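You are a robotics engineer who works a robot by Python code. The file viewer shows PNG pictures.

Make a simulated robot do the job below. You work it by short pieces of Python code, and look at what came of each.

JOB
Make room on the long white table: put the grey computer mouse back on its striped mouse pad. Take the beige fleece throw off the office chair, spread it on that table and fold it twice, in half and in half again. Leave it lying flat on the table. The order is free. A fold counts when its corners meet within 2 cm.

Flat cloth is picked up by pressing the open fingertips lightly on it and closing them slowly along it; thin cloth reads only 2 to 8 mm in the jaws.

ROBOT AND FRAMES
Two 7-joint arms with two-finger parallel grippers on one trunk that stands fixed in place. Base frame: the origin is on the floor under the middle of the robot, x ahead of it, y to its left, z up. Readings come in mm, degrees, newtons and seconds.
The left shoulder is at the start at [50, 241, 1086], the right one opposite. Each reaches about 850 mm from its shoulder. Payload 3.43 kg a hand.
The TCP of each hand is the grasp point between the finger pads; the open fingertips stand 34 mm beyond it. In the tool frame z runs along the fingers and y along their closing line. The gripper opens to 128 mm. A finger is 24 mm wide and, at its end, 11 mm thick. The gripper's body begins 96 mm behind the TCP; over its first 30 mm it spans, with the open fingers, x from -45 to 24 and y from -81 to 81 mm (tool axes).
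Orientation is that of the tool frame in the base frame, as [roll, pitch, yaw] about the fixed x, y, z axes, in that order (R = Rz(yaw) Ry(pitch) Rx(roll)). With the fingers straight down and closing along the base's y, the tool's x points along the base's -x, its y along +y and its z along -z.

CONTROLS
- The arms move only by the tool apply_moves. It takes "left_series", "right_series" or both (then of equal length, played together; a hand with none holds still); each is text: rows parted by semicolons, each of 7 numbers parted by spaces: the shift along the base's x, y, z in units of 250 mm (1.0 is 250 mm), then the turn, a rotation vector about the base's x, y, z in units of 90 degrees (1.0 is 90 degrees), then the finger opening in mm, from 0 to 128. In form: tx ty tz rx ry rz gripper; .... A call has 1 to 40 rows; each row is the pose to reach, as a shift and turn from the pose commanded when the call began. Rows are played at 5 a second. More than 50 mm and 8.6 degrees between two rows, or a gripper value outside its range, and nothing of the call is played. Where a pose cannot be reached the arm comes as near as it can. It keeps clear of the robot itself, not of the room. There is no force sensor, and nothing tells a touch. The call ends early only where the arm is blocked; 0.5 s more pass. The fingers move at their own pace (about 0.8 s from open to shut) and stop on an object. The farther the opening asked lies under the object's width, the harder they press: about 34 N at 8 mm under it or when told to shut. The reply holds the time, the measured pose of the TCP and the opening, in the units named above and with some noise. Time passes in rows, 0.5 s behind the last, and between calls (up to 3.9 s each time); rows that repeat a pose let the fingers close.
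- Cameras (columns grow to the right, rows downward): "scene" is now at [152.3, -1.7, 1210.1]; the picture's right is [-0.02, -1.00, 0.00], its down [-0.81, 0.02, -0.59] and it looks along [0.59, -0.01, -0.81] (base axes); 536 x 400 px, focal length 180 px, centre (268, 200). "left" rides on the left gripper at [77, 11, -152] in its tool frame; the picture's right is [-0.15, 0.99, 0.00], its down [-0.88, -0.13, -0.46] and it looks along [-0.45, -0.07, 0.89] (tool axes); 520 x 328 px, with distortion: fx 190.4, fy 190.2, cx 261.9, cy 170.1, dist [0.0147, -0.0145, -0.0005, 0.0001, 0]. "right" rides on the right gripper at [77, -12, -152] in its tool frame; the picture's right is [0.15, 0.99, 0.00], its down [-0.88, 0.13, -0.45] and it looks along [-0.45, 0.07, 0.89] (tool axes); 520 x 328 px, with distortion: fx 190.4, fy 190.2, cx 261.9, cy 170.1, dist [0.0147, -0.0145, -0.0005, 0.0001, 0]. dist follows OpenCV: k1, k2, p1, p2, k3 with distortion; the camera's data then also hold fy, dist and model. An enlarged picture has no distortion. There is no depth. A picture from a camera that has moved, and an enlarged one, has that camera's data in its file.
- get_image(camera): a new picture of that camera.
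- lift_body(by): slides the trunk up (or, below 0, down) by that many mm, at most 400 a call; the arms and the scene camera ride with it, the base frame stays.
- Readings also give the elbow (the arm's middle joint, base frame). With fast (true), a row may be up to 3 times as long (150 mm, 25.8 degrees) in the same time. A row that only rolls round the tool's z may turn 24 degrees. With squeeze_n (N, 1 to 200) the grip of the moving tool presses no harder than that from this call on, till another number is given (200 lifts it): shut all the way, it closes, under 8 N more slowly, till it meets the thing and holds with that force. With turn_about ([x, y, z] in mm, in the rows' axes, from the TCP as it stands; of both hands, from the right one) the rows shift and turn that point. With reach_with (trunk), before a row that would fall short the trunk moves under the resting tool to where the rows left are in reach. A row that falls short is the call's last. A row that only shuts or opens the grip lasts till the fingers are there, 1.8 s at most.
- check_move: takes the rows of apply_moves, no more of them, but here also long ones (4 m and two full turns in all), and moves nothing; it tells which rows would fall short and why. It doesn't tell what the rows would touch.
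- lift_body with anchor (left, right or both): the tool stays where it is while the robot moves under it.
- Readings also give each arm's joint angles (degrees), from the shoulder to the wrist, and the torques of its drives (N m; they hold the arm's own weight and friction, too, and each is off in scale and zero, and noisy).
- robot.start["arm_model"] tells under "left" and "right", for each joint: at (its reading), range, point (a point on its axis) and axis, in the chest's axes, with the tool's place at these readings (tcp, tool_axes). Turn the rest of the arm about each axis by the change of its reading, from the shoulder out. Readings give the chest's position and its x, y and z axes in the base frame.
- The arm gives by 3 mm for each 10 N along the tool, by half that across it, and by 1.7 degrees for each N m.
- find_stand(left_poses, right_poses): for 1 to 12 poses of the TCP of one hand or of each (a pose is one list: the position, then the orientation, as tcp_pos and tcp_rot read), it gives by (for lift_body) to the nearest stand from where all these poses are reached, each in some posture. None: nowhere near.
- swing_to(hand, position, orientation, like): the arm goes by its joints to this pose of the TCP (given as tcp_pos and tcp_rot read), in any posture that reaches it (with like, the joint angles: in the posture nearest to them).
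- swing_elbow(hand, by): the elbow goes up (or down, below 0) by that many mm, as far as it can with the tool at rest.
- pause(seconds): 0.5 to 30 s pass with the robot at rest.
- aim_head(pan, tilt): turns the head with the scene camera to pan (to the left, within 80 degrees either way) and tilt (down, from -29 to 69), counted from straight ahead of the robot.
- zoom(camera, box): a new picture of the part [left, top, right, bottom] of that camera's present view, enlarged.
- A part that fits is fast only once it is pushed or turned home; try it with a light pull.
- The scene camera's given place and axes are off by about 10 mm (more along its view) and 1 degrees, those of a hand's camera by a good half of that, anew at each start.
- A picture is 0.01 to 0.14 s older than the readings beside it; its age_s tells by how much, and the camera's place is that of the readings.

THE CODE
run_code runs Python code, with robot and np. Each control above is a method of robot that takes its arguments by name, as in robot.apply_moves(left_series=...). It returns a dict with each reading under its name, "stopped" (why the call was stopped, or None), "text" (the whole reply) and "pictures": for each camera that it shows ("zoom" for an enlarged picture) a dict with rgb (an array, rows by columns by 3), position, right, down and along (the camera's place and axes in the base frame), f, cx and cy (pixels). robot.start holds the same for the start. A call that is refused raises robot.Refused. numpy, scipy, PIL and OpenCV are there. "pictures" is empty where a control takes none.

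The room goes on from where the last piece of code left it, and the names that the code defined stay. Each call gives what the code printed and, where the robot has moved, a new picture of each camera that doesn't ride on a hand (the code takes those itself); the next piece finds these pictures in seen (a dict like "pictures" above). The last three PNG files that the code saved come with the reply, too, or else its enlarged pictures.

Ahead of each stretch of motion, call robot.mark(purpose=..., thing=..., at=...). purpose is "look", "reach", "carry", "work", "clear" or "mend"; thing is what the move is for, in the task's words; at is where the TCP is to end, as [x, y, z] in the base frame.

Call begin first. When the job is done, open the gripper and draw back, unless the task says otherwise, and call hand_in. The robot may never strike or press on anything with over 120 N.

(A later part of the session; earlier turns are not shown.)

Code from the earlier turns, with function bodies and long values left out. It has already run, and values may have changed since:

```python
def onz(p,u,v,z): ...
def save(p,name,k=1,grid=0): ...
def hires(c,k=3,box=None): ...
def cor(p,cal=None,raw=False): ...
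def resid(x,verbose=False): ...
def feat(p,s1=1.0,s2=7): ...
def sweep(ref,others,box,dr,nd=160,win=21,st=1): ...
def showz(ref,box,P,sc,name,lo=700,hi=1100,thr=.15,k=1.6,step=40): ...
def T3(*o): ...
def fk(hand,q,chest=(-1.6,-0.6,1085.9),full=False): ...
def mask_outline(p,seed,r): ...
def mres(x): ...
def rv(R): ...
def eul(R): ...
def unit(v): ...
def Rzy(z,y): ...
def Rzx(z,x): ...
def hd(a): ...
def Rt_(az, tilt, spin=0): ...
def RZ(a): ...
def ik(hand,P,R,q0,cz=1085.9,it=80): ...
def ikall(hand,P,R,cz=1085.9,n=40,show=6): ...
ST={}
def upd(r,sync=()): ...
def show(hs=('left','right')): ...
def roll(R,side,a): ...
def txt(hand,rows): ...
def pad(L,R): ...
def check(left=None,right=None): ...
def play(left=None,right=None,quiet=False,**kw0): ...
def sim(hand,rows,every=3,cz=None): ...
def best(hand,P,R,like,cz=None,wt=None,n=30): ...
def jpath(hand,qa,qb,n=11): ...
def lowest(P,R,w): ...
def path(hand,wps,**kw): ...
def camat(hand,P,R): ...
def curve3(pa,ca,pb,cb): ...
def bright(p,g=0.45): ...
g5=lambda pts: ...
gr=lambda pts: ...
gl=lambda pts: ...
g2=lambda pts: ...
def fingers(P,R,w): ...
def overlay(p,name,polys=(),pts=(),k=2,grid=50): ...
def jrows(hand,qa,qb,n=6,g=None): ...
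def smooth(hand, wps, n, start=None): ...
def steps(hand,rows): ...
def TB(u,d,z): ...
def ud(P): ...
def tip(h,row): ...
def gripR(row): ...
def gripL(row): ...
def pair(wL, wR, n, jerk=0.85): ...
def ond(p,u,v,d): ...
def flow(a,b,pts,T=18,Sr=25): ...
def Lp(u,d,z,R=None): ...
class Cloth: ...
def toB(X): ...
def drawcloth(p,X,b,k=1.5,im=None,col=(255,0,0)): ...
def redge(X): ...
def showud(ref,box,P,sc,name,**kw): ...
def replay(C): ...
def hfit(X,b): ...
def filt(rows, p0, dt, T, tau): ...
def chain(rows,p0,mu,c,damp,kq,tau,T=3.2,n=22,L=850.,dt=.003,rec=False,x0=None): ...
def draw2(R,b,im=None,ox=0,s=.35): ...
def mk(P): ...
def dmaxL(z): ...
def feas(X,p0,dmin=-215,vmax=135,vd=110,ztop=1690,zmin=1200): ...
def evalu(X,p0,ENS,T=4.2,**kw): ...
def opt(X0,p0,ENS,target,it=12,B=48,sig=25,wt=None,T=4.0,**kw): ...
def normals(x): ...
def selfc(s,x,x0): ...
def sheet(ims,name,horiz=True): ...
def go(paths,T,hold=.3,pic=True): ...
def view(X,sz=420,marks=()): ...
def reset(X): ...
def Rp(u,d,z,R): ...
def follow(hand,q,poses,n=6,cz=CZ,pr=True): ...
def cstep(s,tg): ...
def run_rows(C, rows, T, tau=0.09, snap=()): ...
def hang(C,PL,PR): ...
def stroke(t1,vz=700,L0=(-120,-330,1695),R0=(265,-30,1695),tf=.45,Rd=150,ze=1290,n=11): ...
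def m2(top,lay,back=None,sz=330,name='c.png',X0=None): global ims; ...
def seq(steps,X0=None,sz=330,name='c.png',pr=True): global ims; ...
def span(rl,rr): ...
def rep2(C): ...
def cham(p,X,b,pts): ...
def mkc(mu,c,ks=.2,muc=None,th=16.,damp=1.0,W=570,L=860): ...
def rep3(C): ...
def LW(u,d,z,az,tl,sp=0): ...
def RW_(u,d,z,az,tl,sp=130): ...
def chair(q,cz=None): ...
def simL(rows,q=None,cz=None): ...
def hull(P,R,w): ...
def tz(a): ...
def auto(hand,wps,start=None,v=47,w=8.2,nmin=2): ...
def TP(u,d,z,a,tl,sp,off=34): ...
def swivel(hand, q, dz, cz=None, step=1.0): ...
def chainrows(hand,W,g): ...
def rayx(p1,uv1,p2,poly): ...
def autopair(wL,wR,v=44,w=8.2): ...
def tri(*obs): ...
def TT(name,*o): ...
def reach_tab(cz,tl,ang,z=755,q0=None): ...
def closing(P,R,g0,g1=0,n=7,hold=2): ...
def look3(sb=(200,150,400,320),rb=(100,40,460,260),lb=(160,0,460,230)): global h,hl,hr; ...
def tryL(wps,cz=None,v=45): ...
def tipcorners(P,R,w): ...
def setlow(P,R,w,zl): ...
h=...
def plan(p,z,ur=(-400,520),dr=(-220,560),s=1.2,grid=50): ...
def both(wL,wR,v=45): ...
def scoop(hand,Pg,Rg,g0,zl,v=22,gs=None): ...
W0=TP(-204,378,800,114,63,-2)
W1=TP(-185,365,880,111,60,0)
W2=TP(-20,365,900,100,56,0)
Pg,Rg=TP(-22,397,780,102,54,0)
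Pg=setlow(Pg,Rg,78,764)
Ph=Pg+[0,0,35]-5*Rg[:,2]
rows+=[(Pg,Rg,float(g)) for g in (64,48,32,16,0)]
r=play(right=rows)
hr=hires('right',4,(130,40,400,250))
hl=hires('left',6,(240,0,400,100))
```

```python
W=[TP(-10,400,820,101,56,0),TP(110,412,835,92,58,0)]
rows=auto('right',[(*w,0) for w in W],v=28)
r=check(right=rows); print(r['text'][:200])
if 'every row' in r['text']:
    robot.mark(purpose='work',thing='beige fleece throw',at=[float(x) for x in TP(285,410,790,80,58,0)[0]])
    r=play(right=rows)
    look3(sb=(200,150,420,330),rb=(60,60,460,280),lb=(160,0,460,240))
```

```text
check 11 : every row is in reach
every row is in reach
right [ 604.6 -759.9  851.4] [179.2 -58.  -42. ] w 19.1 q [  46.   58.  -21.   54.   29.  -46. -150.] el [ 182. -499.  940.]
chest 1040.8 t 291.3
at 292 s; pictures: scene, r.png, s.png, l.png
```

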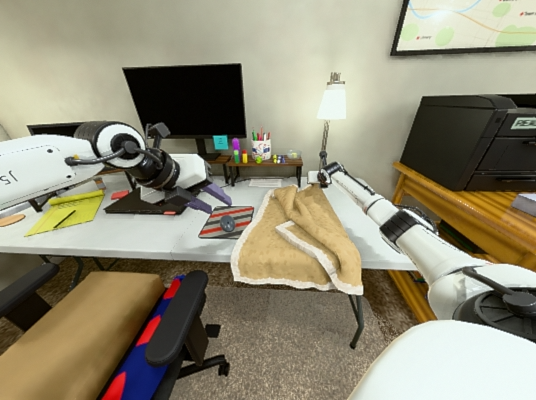

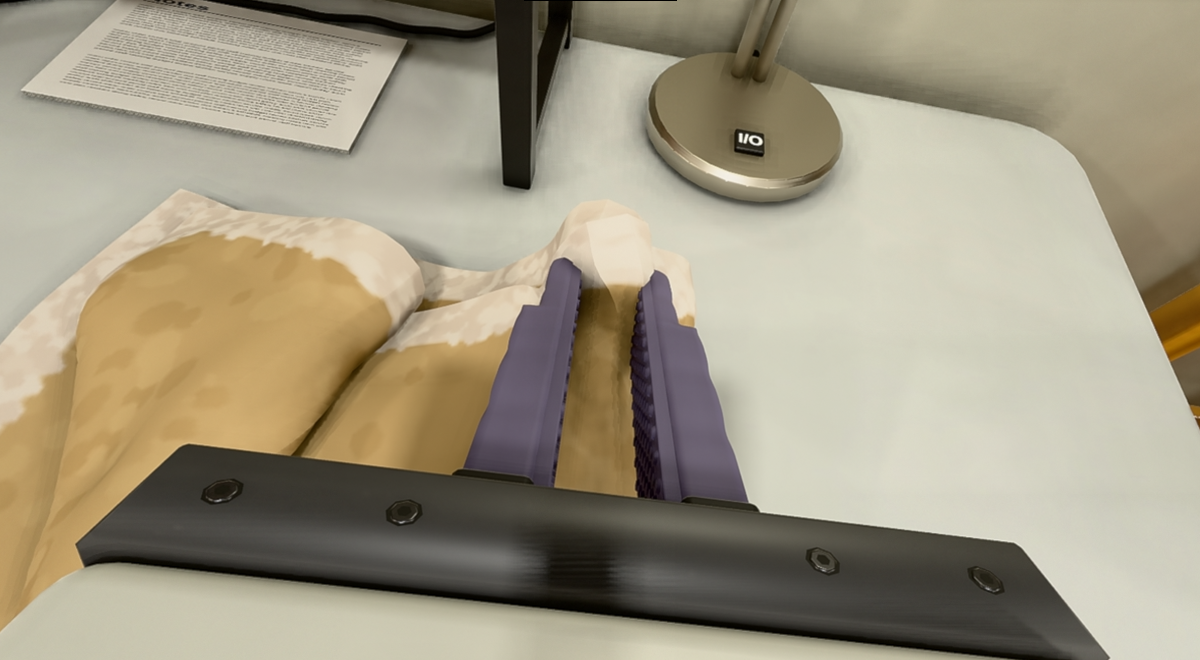

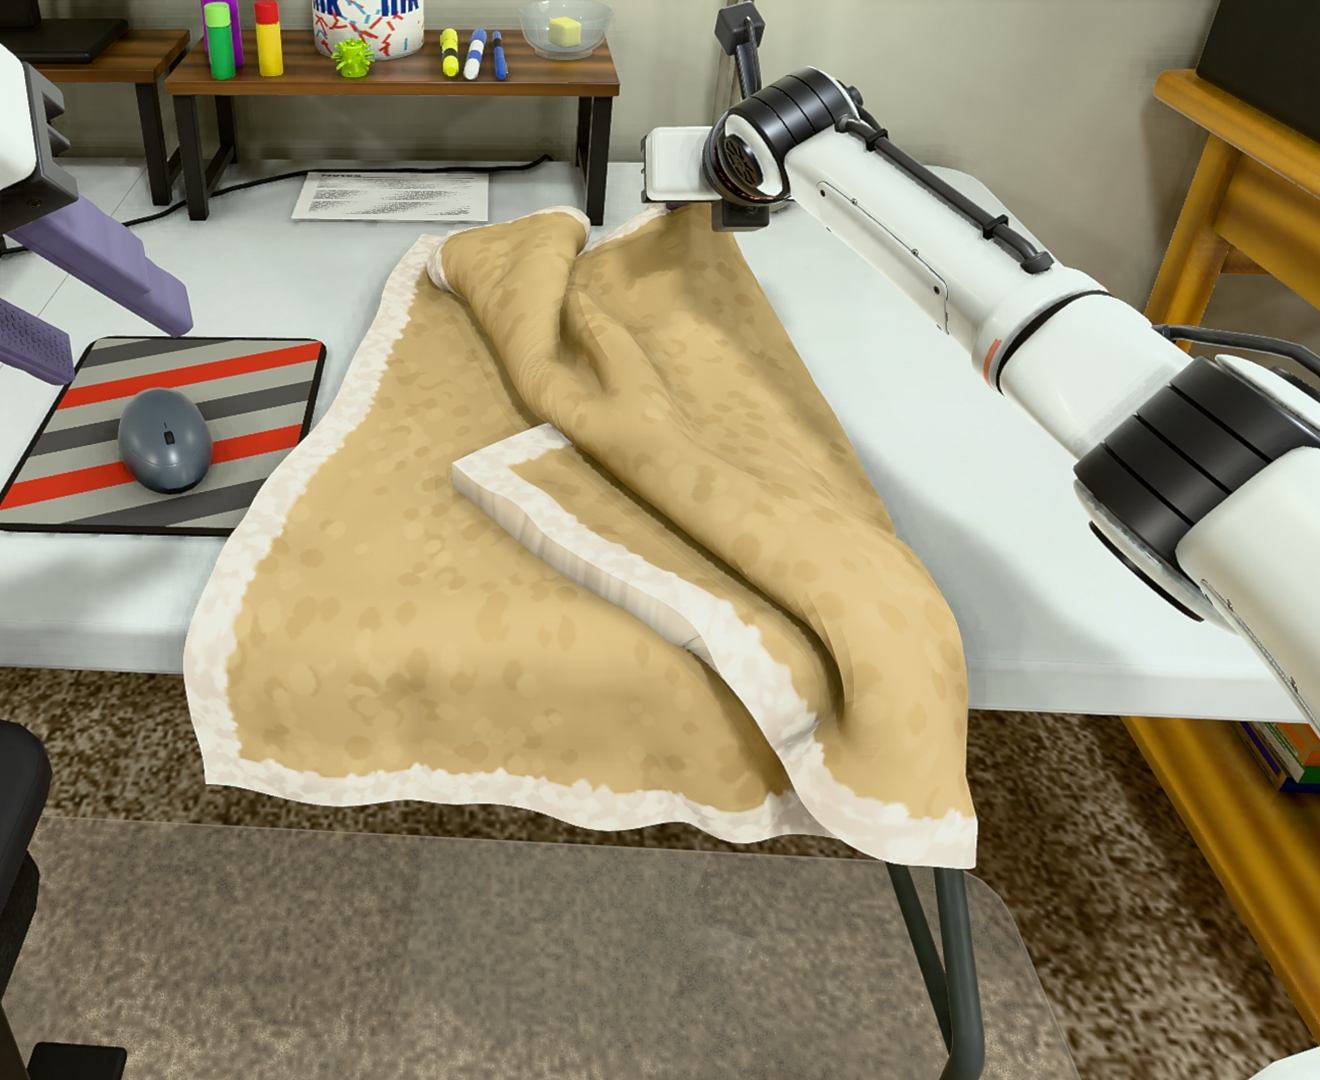

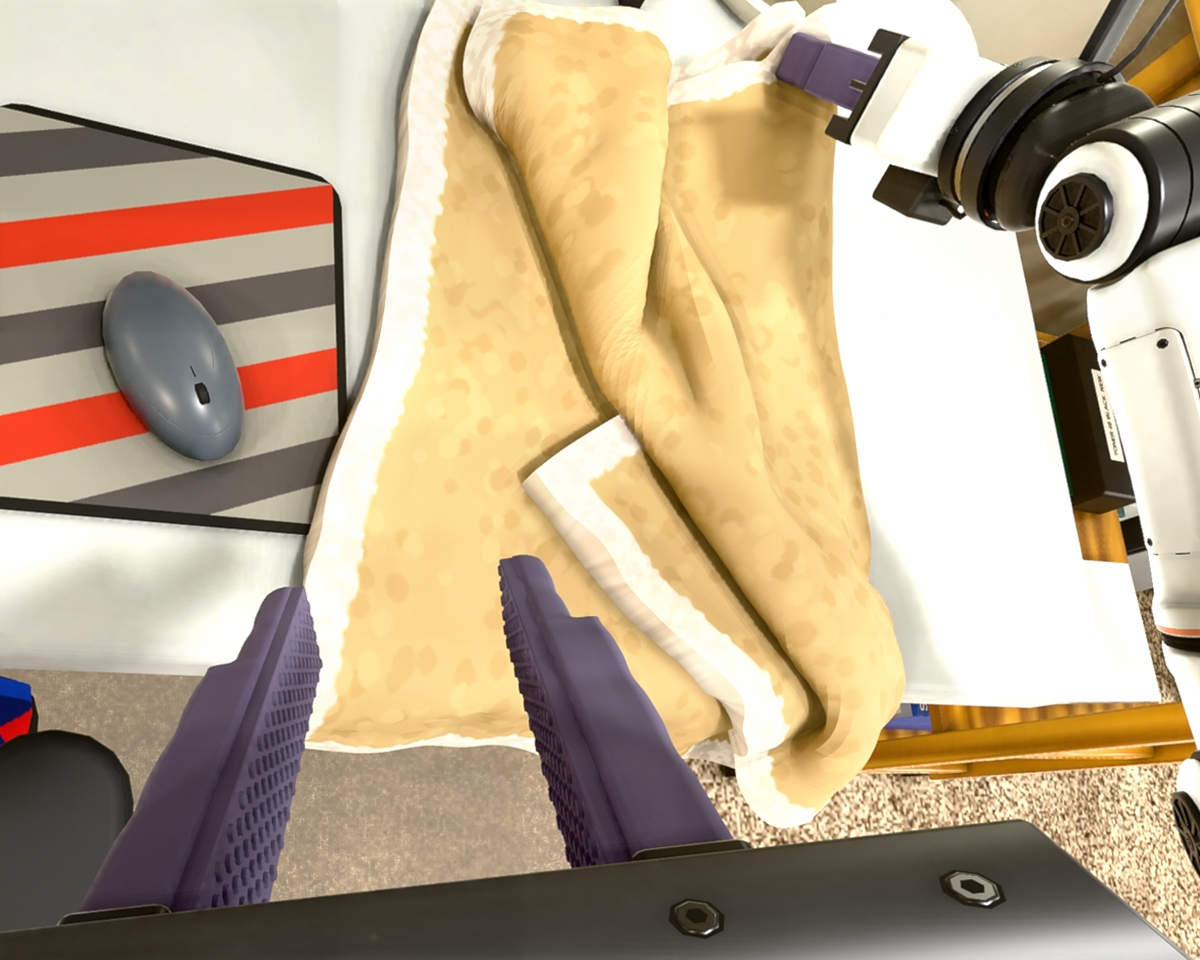

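```python
TT('B',(h,421,235),(hr,181,189))
TT('D',(h,452,463),(hl,524,481))
TT('C',(h,206,783),(hl,307,742))
plan(h,759).save('ps.png'); plan(hl,759).save('pl.png')
```

```text
B [-123.  483.  757.] [0. 0.]
D [-84. 117. 771.] [3.7 3.7]
C [-206.  -37.  671.] [13.2 13.2]
at 292 s; pictures: ps.png, pl.png
```

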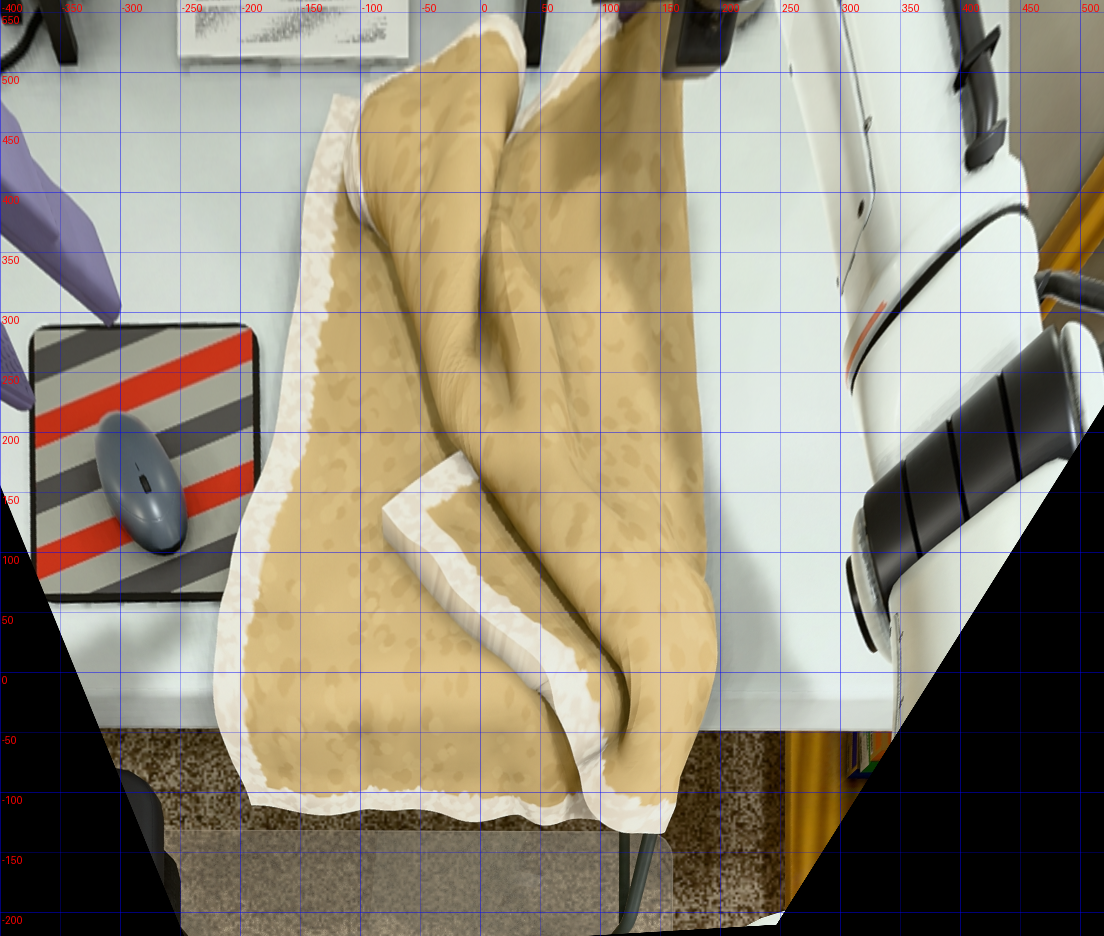

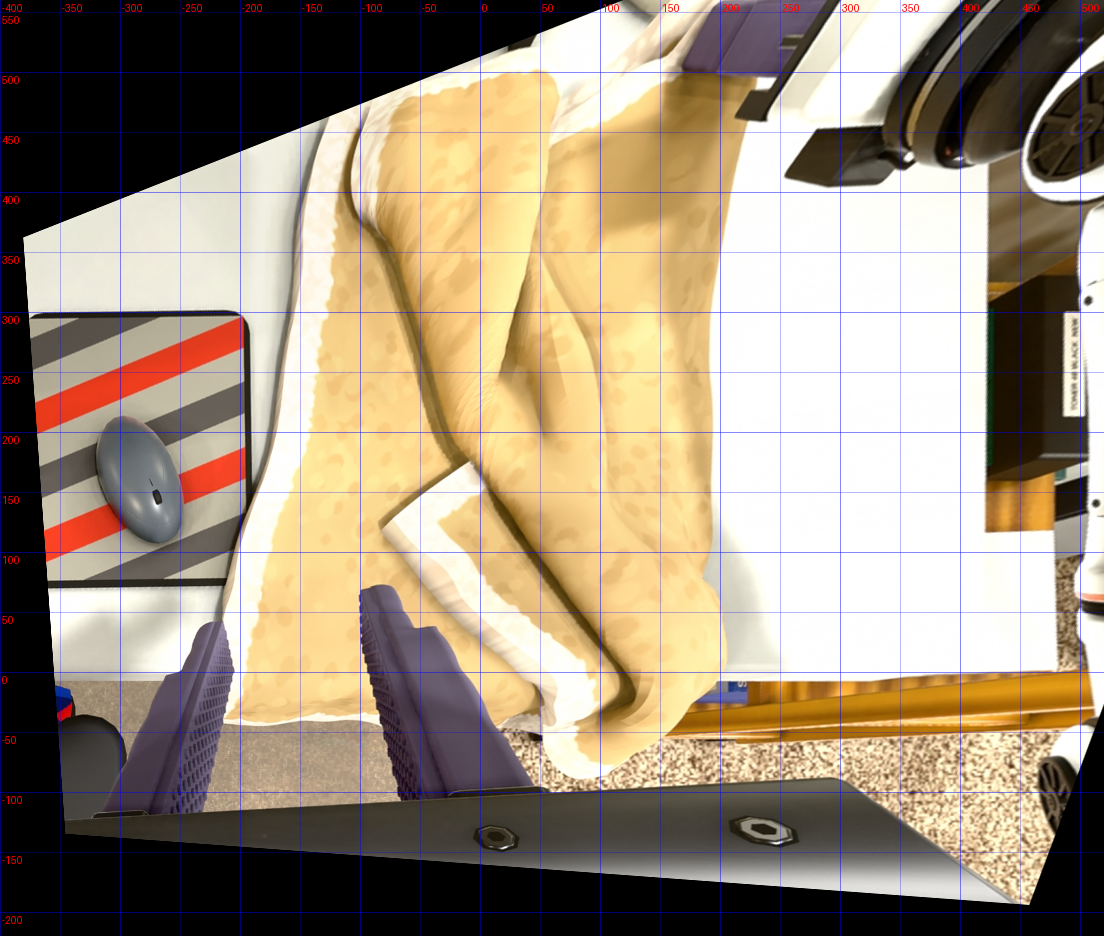

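```python
W=[TP(150,410,815,89,57,0),TP(178,405,776,87,55,0)]
rows=auto('right',[(*w,0) for w in W],v=22)+[(*W[-1],70.)]
r=check(right=rows); print(r['text'][:200])
if 'every row' in r['text']:
    robot.mark(purpose='work',thing='beige fleece throw',at=[float(x) for x in W[-1][0]])
    r=play(right=rows)
    W1=TP(160,395,870,88,56,0); W2=TP(-20,385,905,104,56,0)
    robot.mark(purpose='reach',thing='beige fleece throw',at=[float(x) for x in W2[0]])
    r=play(right=auto('right',[(*W1,70),(*W2,76)],v=40))
    look3(sb=(200,150,420,330),rb=(100,40,460,260),lb=(160,0,460,240))
```

```text
check 9 : every row is in reach
every row is in reach
right [ 553.3 -804.1  795.4] [179.4 -55.  -47.2] w 70.3 q [  39.   61.  -19.   49.   32.  -42. -148.] el [ 163. -507.  932.]
chest 1040.8 t 298.6
right [ 673.1 -654.5  923.1] [179.4 -56.  -30.4] w 76.5 q [  61.   52.  -26.   58.   33.  -58. -159.] el [ 230. -482.  962.]
chest 1040.8 t 301.7
at 302 s; pictures: scene, r.png, s.png, l.png
```

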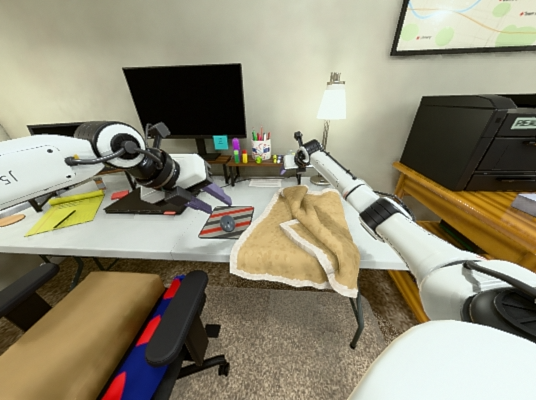

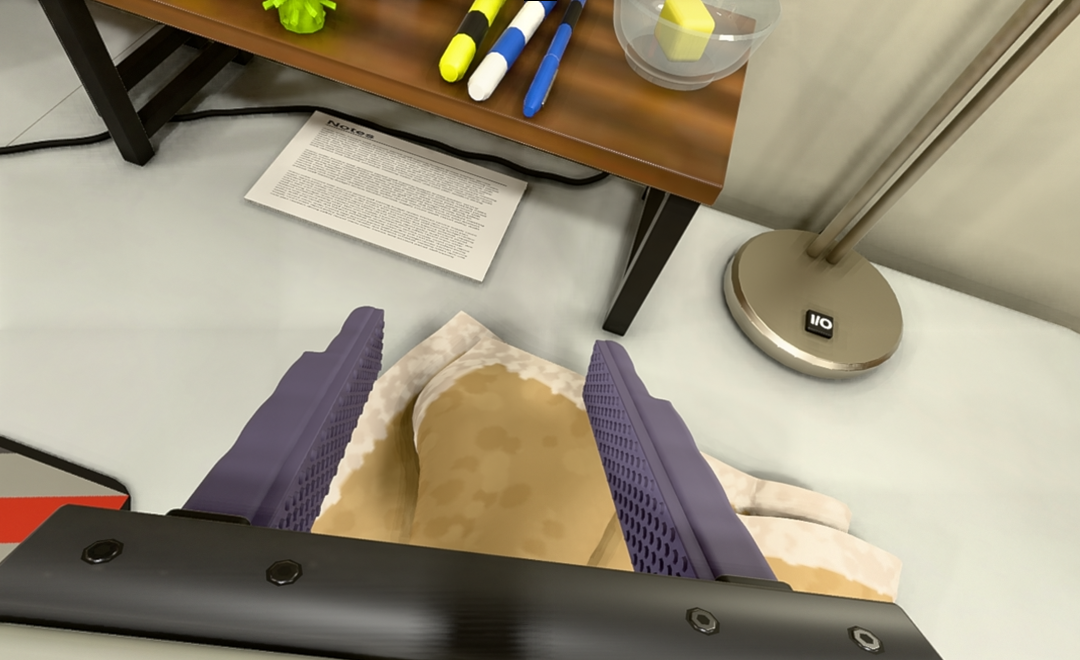

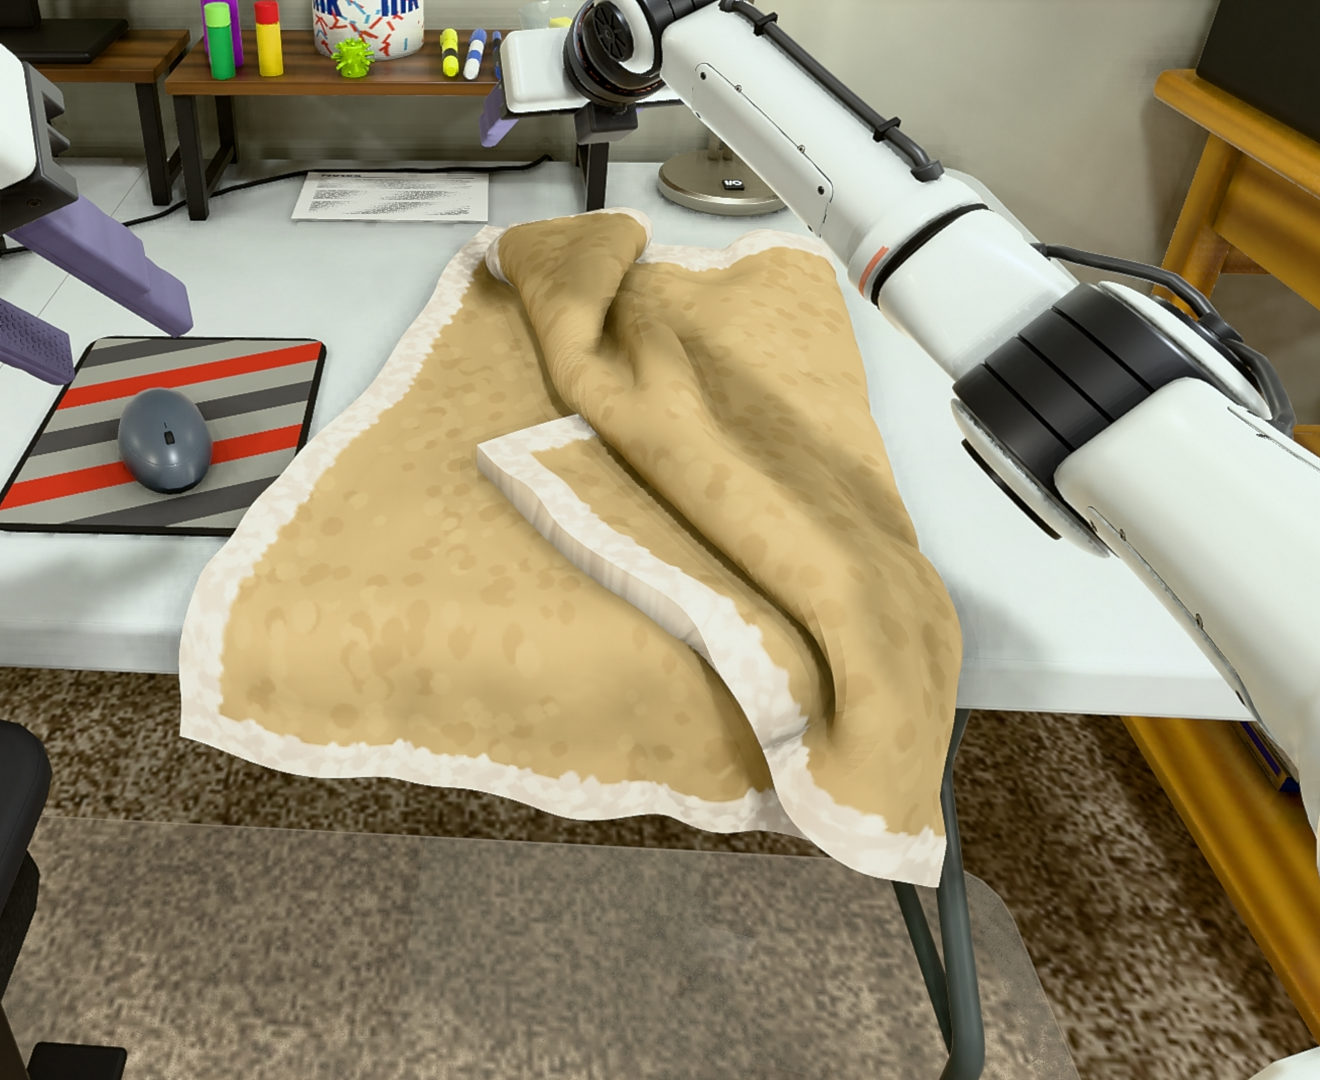

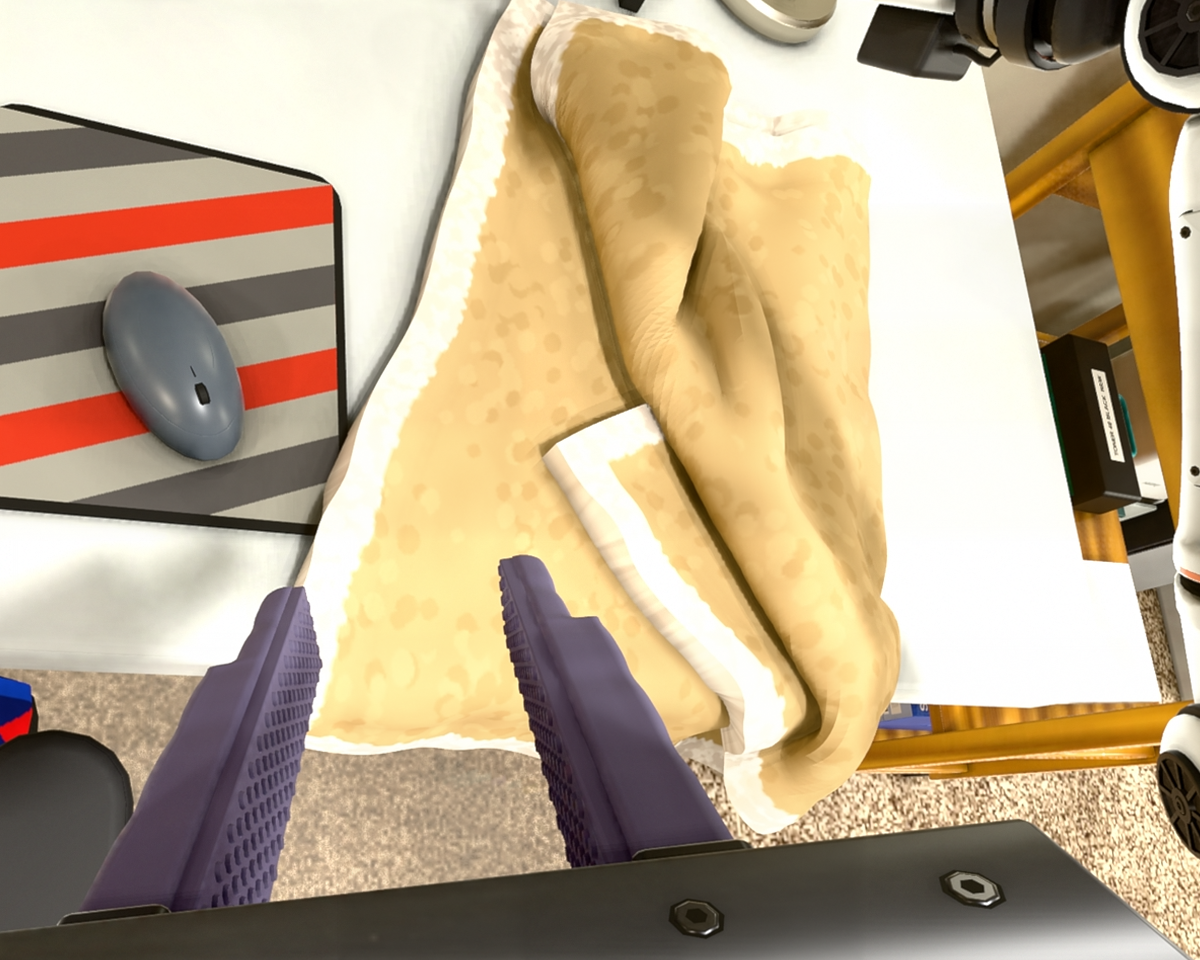

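```python
TT('B',(h,484,226),(hr,462,310))
TT('A',(h,503,229),(hr,490,333),(hl,556,6))
TT('Ainner',(hr,497,363),(hl,585,20))
TT('D',(h,477,446),(hl,553,447))
TT('C',(h,181,736),(hl,307,748))
TT('Fnear',(h,938,886),(hl,765,834))
hr6=hires('right',6,(200,110,360,230)); hr6['cam']='right'; save(hr6,'r.png',1,50)
hl6=hires('left',6,(270,0,380,80)); hl6['cam']='left'; save(hl6,'l.png',2,50)
h6=hires('scene',6,(270,175,345,225)); h6['cam']='scene'; save(h6,'s.png',2,50)
```

```text
B [-63. 505. 757.] [0. 0.]
A [-40. 486. 765.] [6.  2.9 3.8]
Ainner [-24. 457. 782.] [0.1 0.1]
D [-66. 139. 771.] [0.6 0.6]
C [-214.  -45.  719.] [11.4 11.4]
Fnear [168. -90. 664.] [8.8 8.8]
at 302 s; pictures: r.png, l.png, s.png
```

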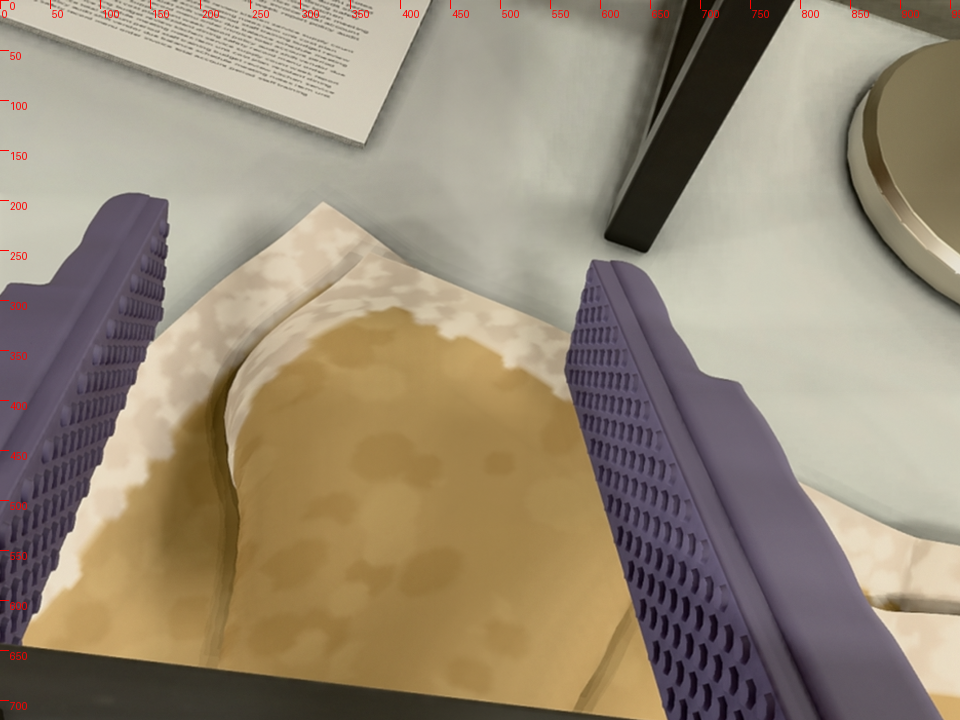

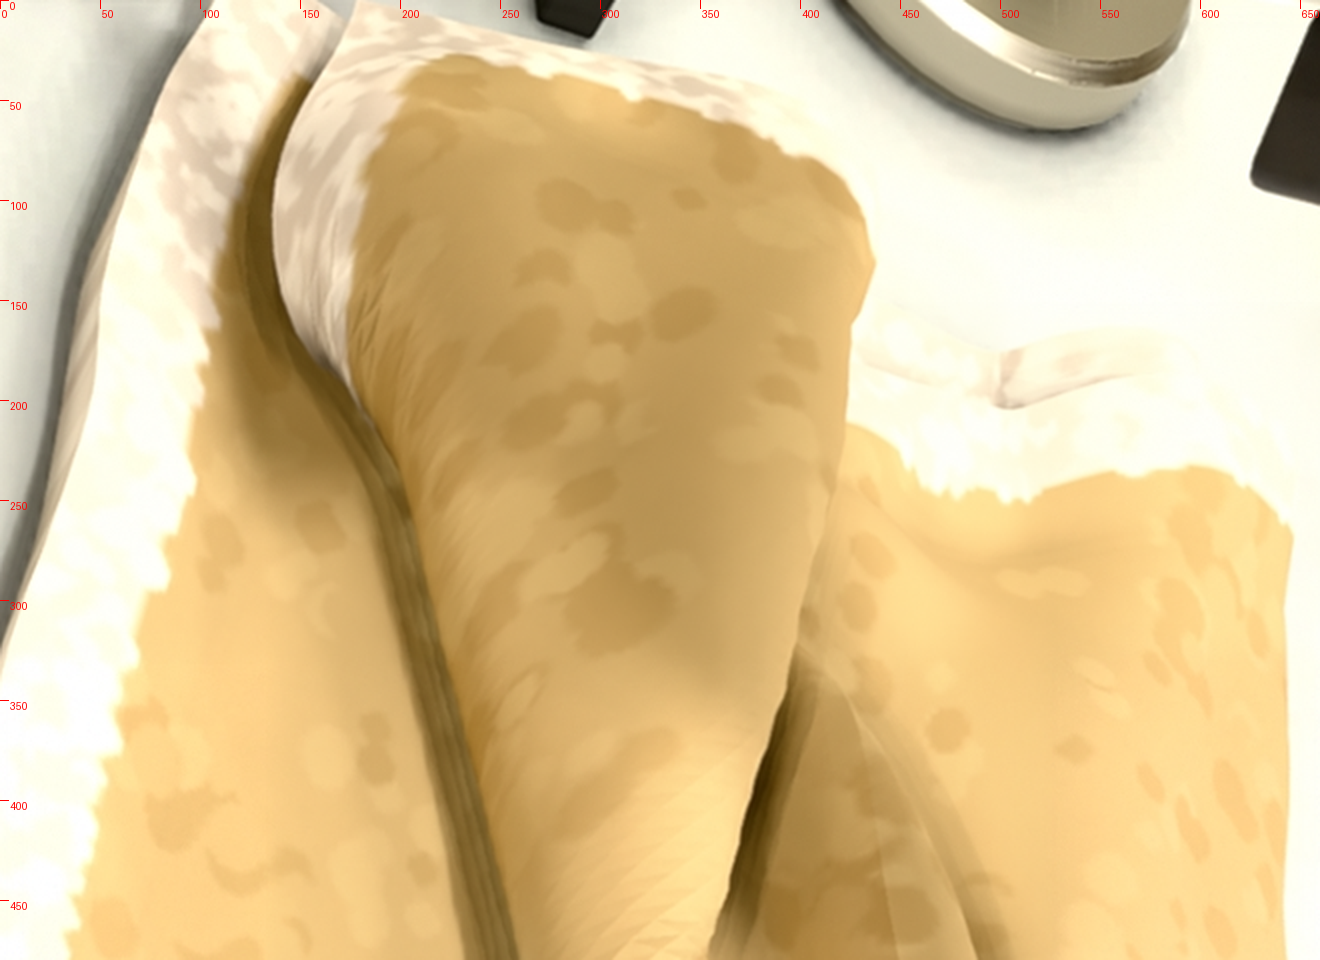

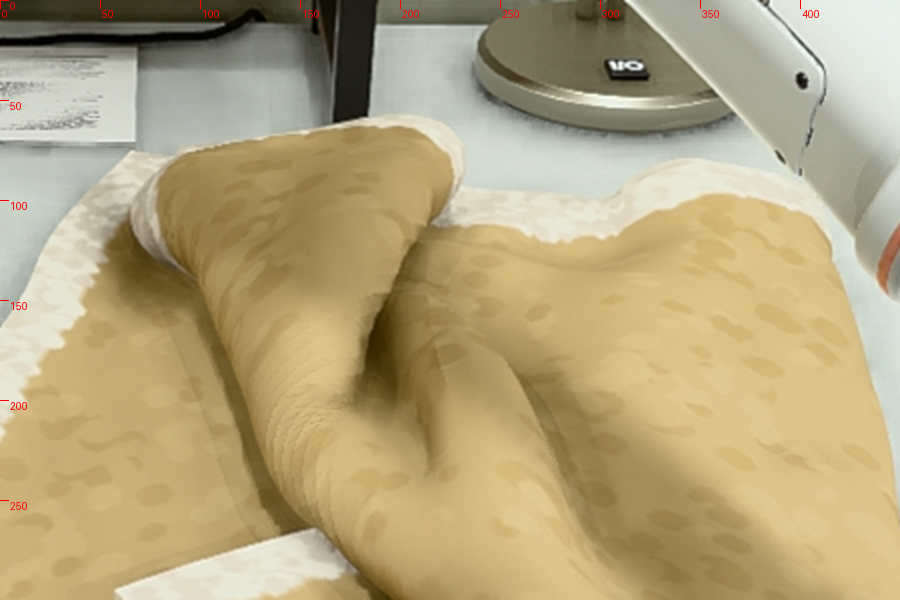

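```python
for z in (760,775,790): print(z,[np.round(ud(onz(cor(hr6),u,v,z)))[:2] for u,v in [(300,305),(245,360),(226,415),(238,490),(235,580),(220,660)]])
TT('trim end',(hr6,237,488),(hl6,176,196),(h6,95,139))
TT('spot1',(hr6,382,458),(hl6,285,100))
Pg,Rg=TP(-36,420,780,100,58,-12); Pg=setlow(Pg,Rg,58,764)
print(np.round([ud(x) for x in tipcorners(Pg,Rg,58)]).tolist()); print(np.round(hull(Pg,Rg,58)[4:8]).tolist())
overlay(hr6,'r.png',fingers(Pg,Rg,58),(),1,0)
Ph=Pg+[0,0,50]-5*Rg[:,2]
rows=auto('right',[(Ph,Rg,58),(Pg,Rg,58)],v=28)
r=check(right=rows); print(r['text'][:200]); sim('right',rows,every=30,cz=ST['cz'])
```

```text
760 [array([-55., 459.]), array([-64., 433.]), array([-62., 413.]), array([-49., 391.]), array([-39., 365.]), array([-34., 342.])]
775 [array([-53., 450.]), array([-61., 425.]), array([-59., 406.]), array([-47., 385.]), array([-38., 361.]), array([-33., 339.])]
790 [array([-50., 441.]), array([-58., 418.]), array([-56., 399.]), array([-45., 380.]), array([-36., 356.]), array([-31., 335.])]
trim end [-41. 389. 757.] [9.6 3.6 6.7]
spot1 [-11. 396. 805.] [0. 0.]
[[-60.0, 406.0, 766.0], [-70.0, 403.0, 764.0], [-5.0, 422.0, 776.0], [5.0, 425.0, 778.0], [-67.0, 418.0, 786.0], [-77.0, 415.0, 784.0], [-12.0, 434.0, 796.0], [-2.0, 437.0, 798.0]]
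[[-80.0, 268.0, 798.0], [-71.0, 214.0, 832.0], [73.0, 313.0, 827.0], [82.0, 259.0, 861.0]]
check 9 : every row is in reach
every row is in reach
0 [ 676. -656.  921.] [  61.   51.  -27.   56.   32.  -57. -159.] 0.1 0.0 [ 233. -478.  961.]
8 [ 711. -667.  799.] [  62.   40.  -33.   31.   25.  -34. -165.] 0.0 0.0 [ 271. -434.  942.]
at 302 s; pictures: scene, r.png
```

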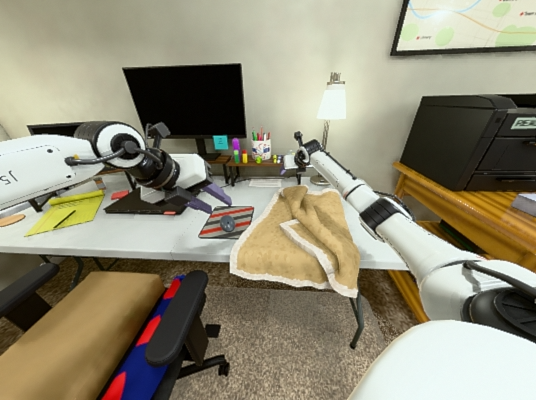

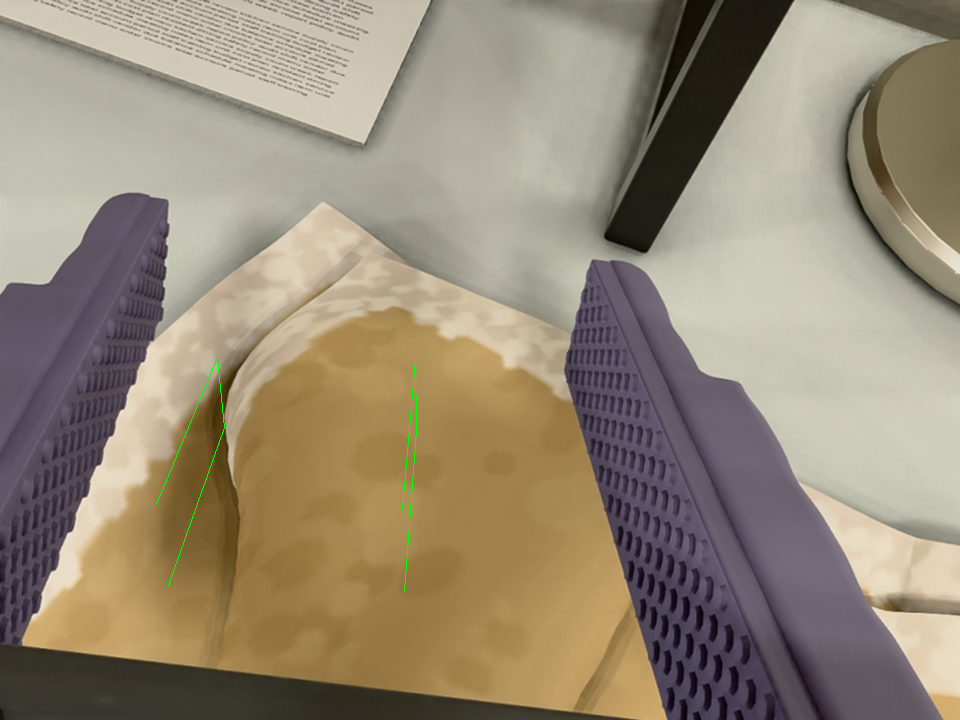

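```python
Pg,Rg=TP(-42,422,780,103,58,-12); Pg=setlow(Pg,Rg,62,764)
Ph=Pg+[0,0,50]-5*Rg[:,2]
rows=auto('right',[(Ph,Rg,62),(Pg,Rg,62)],v=28)
eu=TB(1,0,0)-TB(0,0,0); ed=TB(0,1,0)-TB(0,0,0)
for i,g in enumerate((50,38,26,14,0)):
    rows.append((setlow(Pg+eu*min(8,2.7*(i+1)),Rg,max(g,20),764),Rg,float(g)))
rows.append(rows[-1])
r=check(right=rows); print(r['text'][:200])
if 'every row' in r['text']:
    robot.mark(purpose='reach',thing='beige fleece throw',at=[float(x) for x in Pg])
    r=play(right=rows)
    hr=hires('right',4,(130,40,400,250)); hr['cam']='right'; save(hr,'r.png',1,False)
    hl=hires('left',6,(240,0,400,100)); hl['cam']='left'; save(hl,'l.png',1,False)
```

```text
check 15 : every row is in reach
every row is in reach
right [ 710.1 -671.4  794.5] [160.7 -56.2  -9. ] w 11.7 q [  61.   42.  -33.   30.   32.  -31. -173.] el [ 265. -441.  942.]
chest 1040.8 t 305.8
at 306 s; pictures: scene, r.png, l.png
```

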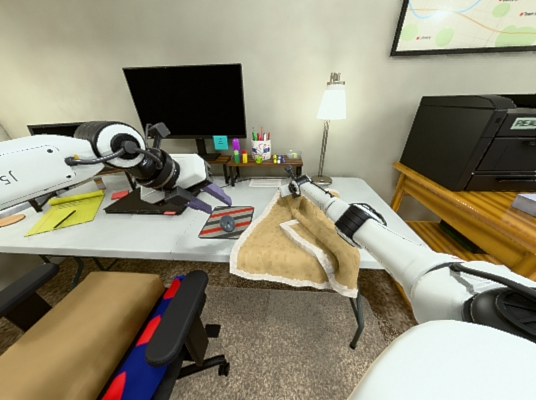

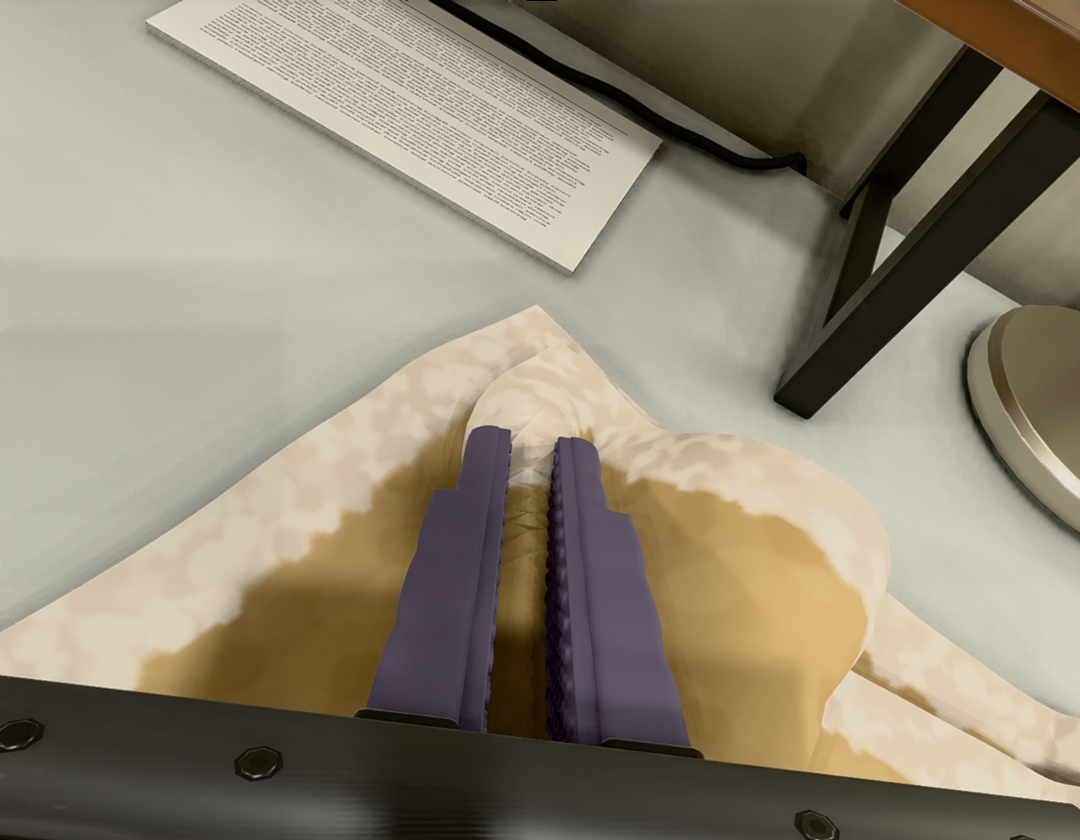

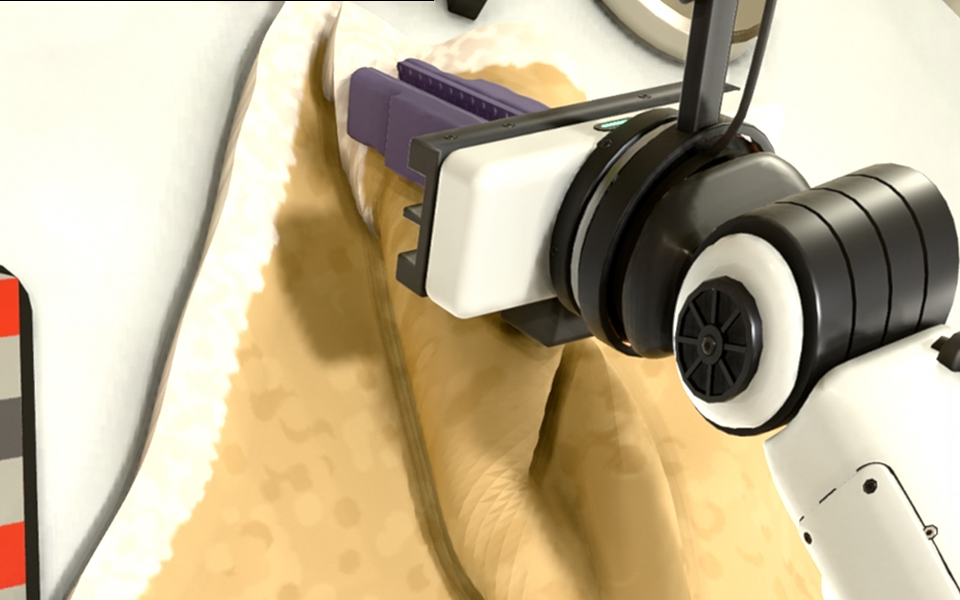

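```python
W=[TP(-28,412,840,101,60,-6),TP(40,370,960,95,64,0)]
rows=auto('right',[(*w,0) for w in W],v=30)
r=check(right=rows); print(r['text'][:200]); sim('right',rows,every=4,cz=ST['cz'])
if 'every row' in r['text']:
    robot.mark(purpose='work',thing='beige fleece throw',at=[float(x) for x in TP(-55,425,790,103,62,0)[0]])
    r=play(right=rows)
    look3(sb=(200,110,420,330),rb=(100,40,460,280),lb=(160,0,460,240))
```

```text
check 13 : every row is in reach
every row is in reach
0 [ 710. -671.  799.] [  62.   42.  -34.   30.   32.  -32. -172.] 0.0 0.0 [ 268. -439.  944.]
4 [ 699. -667.  855.] [  59.   47.  -32.   46.   26.  -42. -157.] 0.0 0.0 [ 245. -462.  944.]
8 [ 648. -676.  949.] [  56.   57.  -27.   67.   24.  -57. -145.] 0.0 0.0 [ 203. -498.  957.]
12 [ 622. -683.  975.] [  54.   62.  -25.   73.   25.  -61. -142.] 0.0 0.0 [ 184. -510.  963.]
right [ 622.7 -682.8  974.4] [179.  -63.9 -38.7] w 10.6 q [  53.   62.  -25.   74.   26.  -61. -142.] el [ 182. -512.  963.]
chest 1040.8 t 308.7
at 309 s; pictures: scene, r.png, s.png, l.png
```

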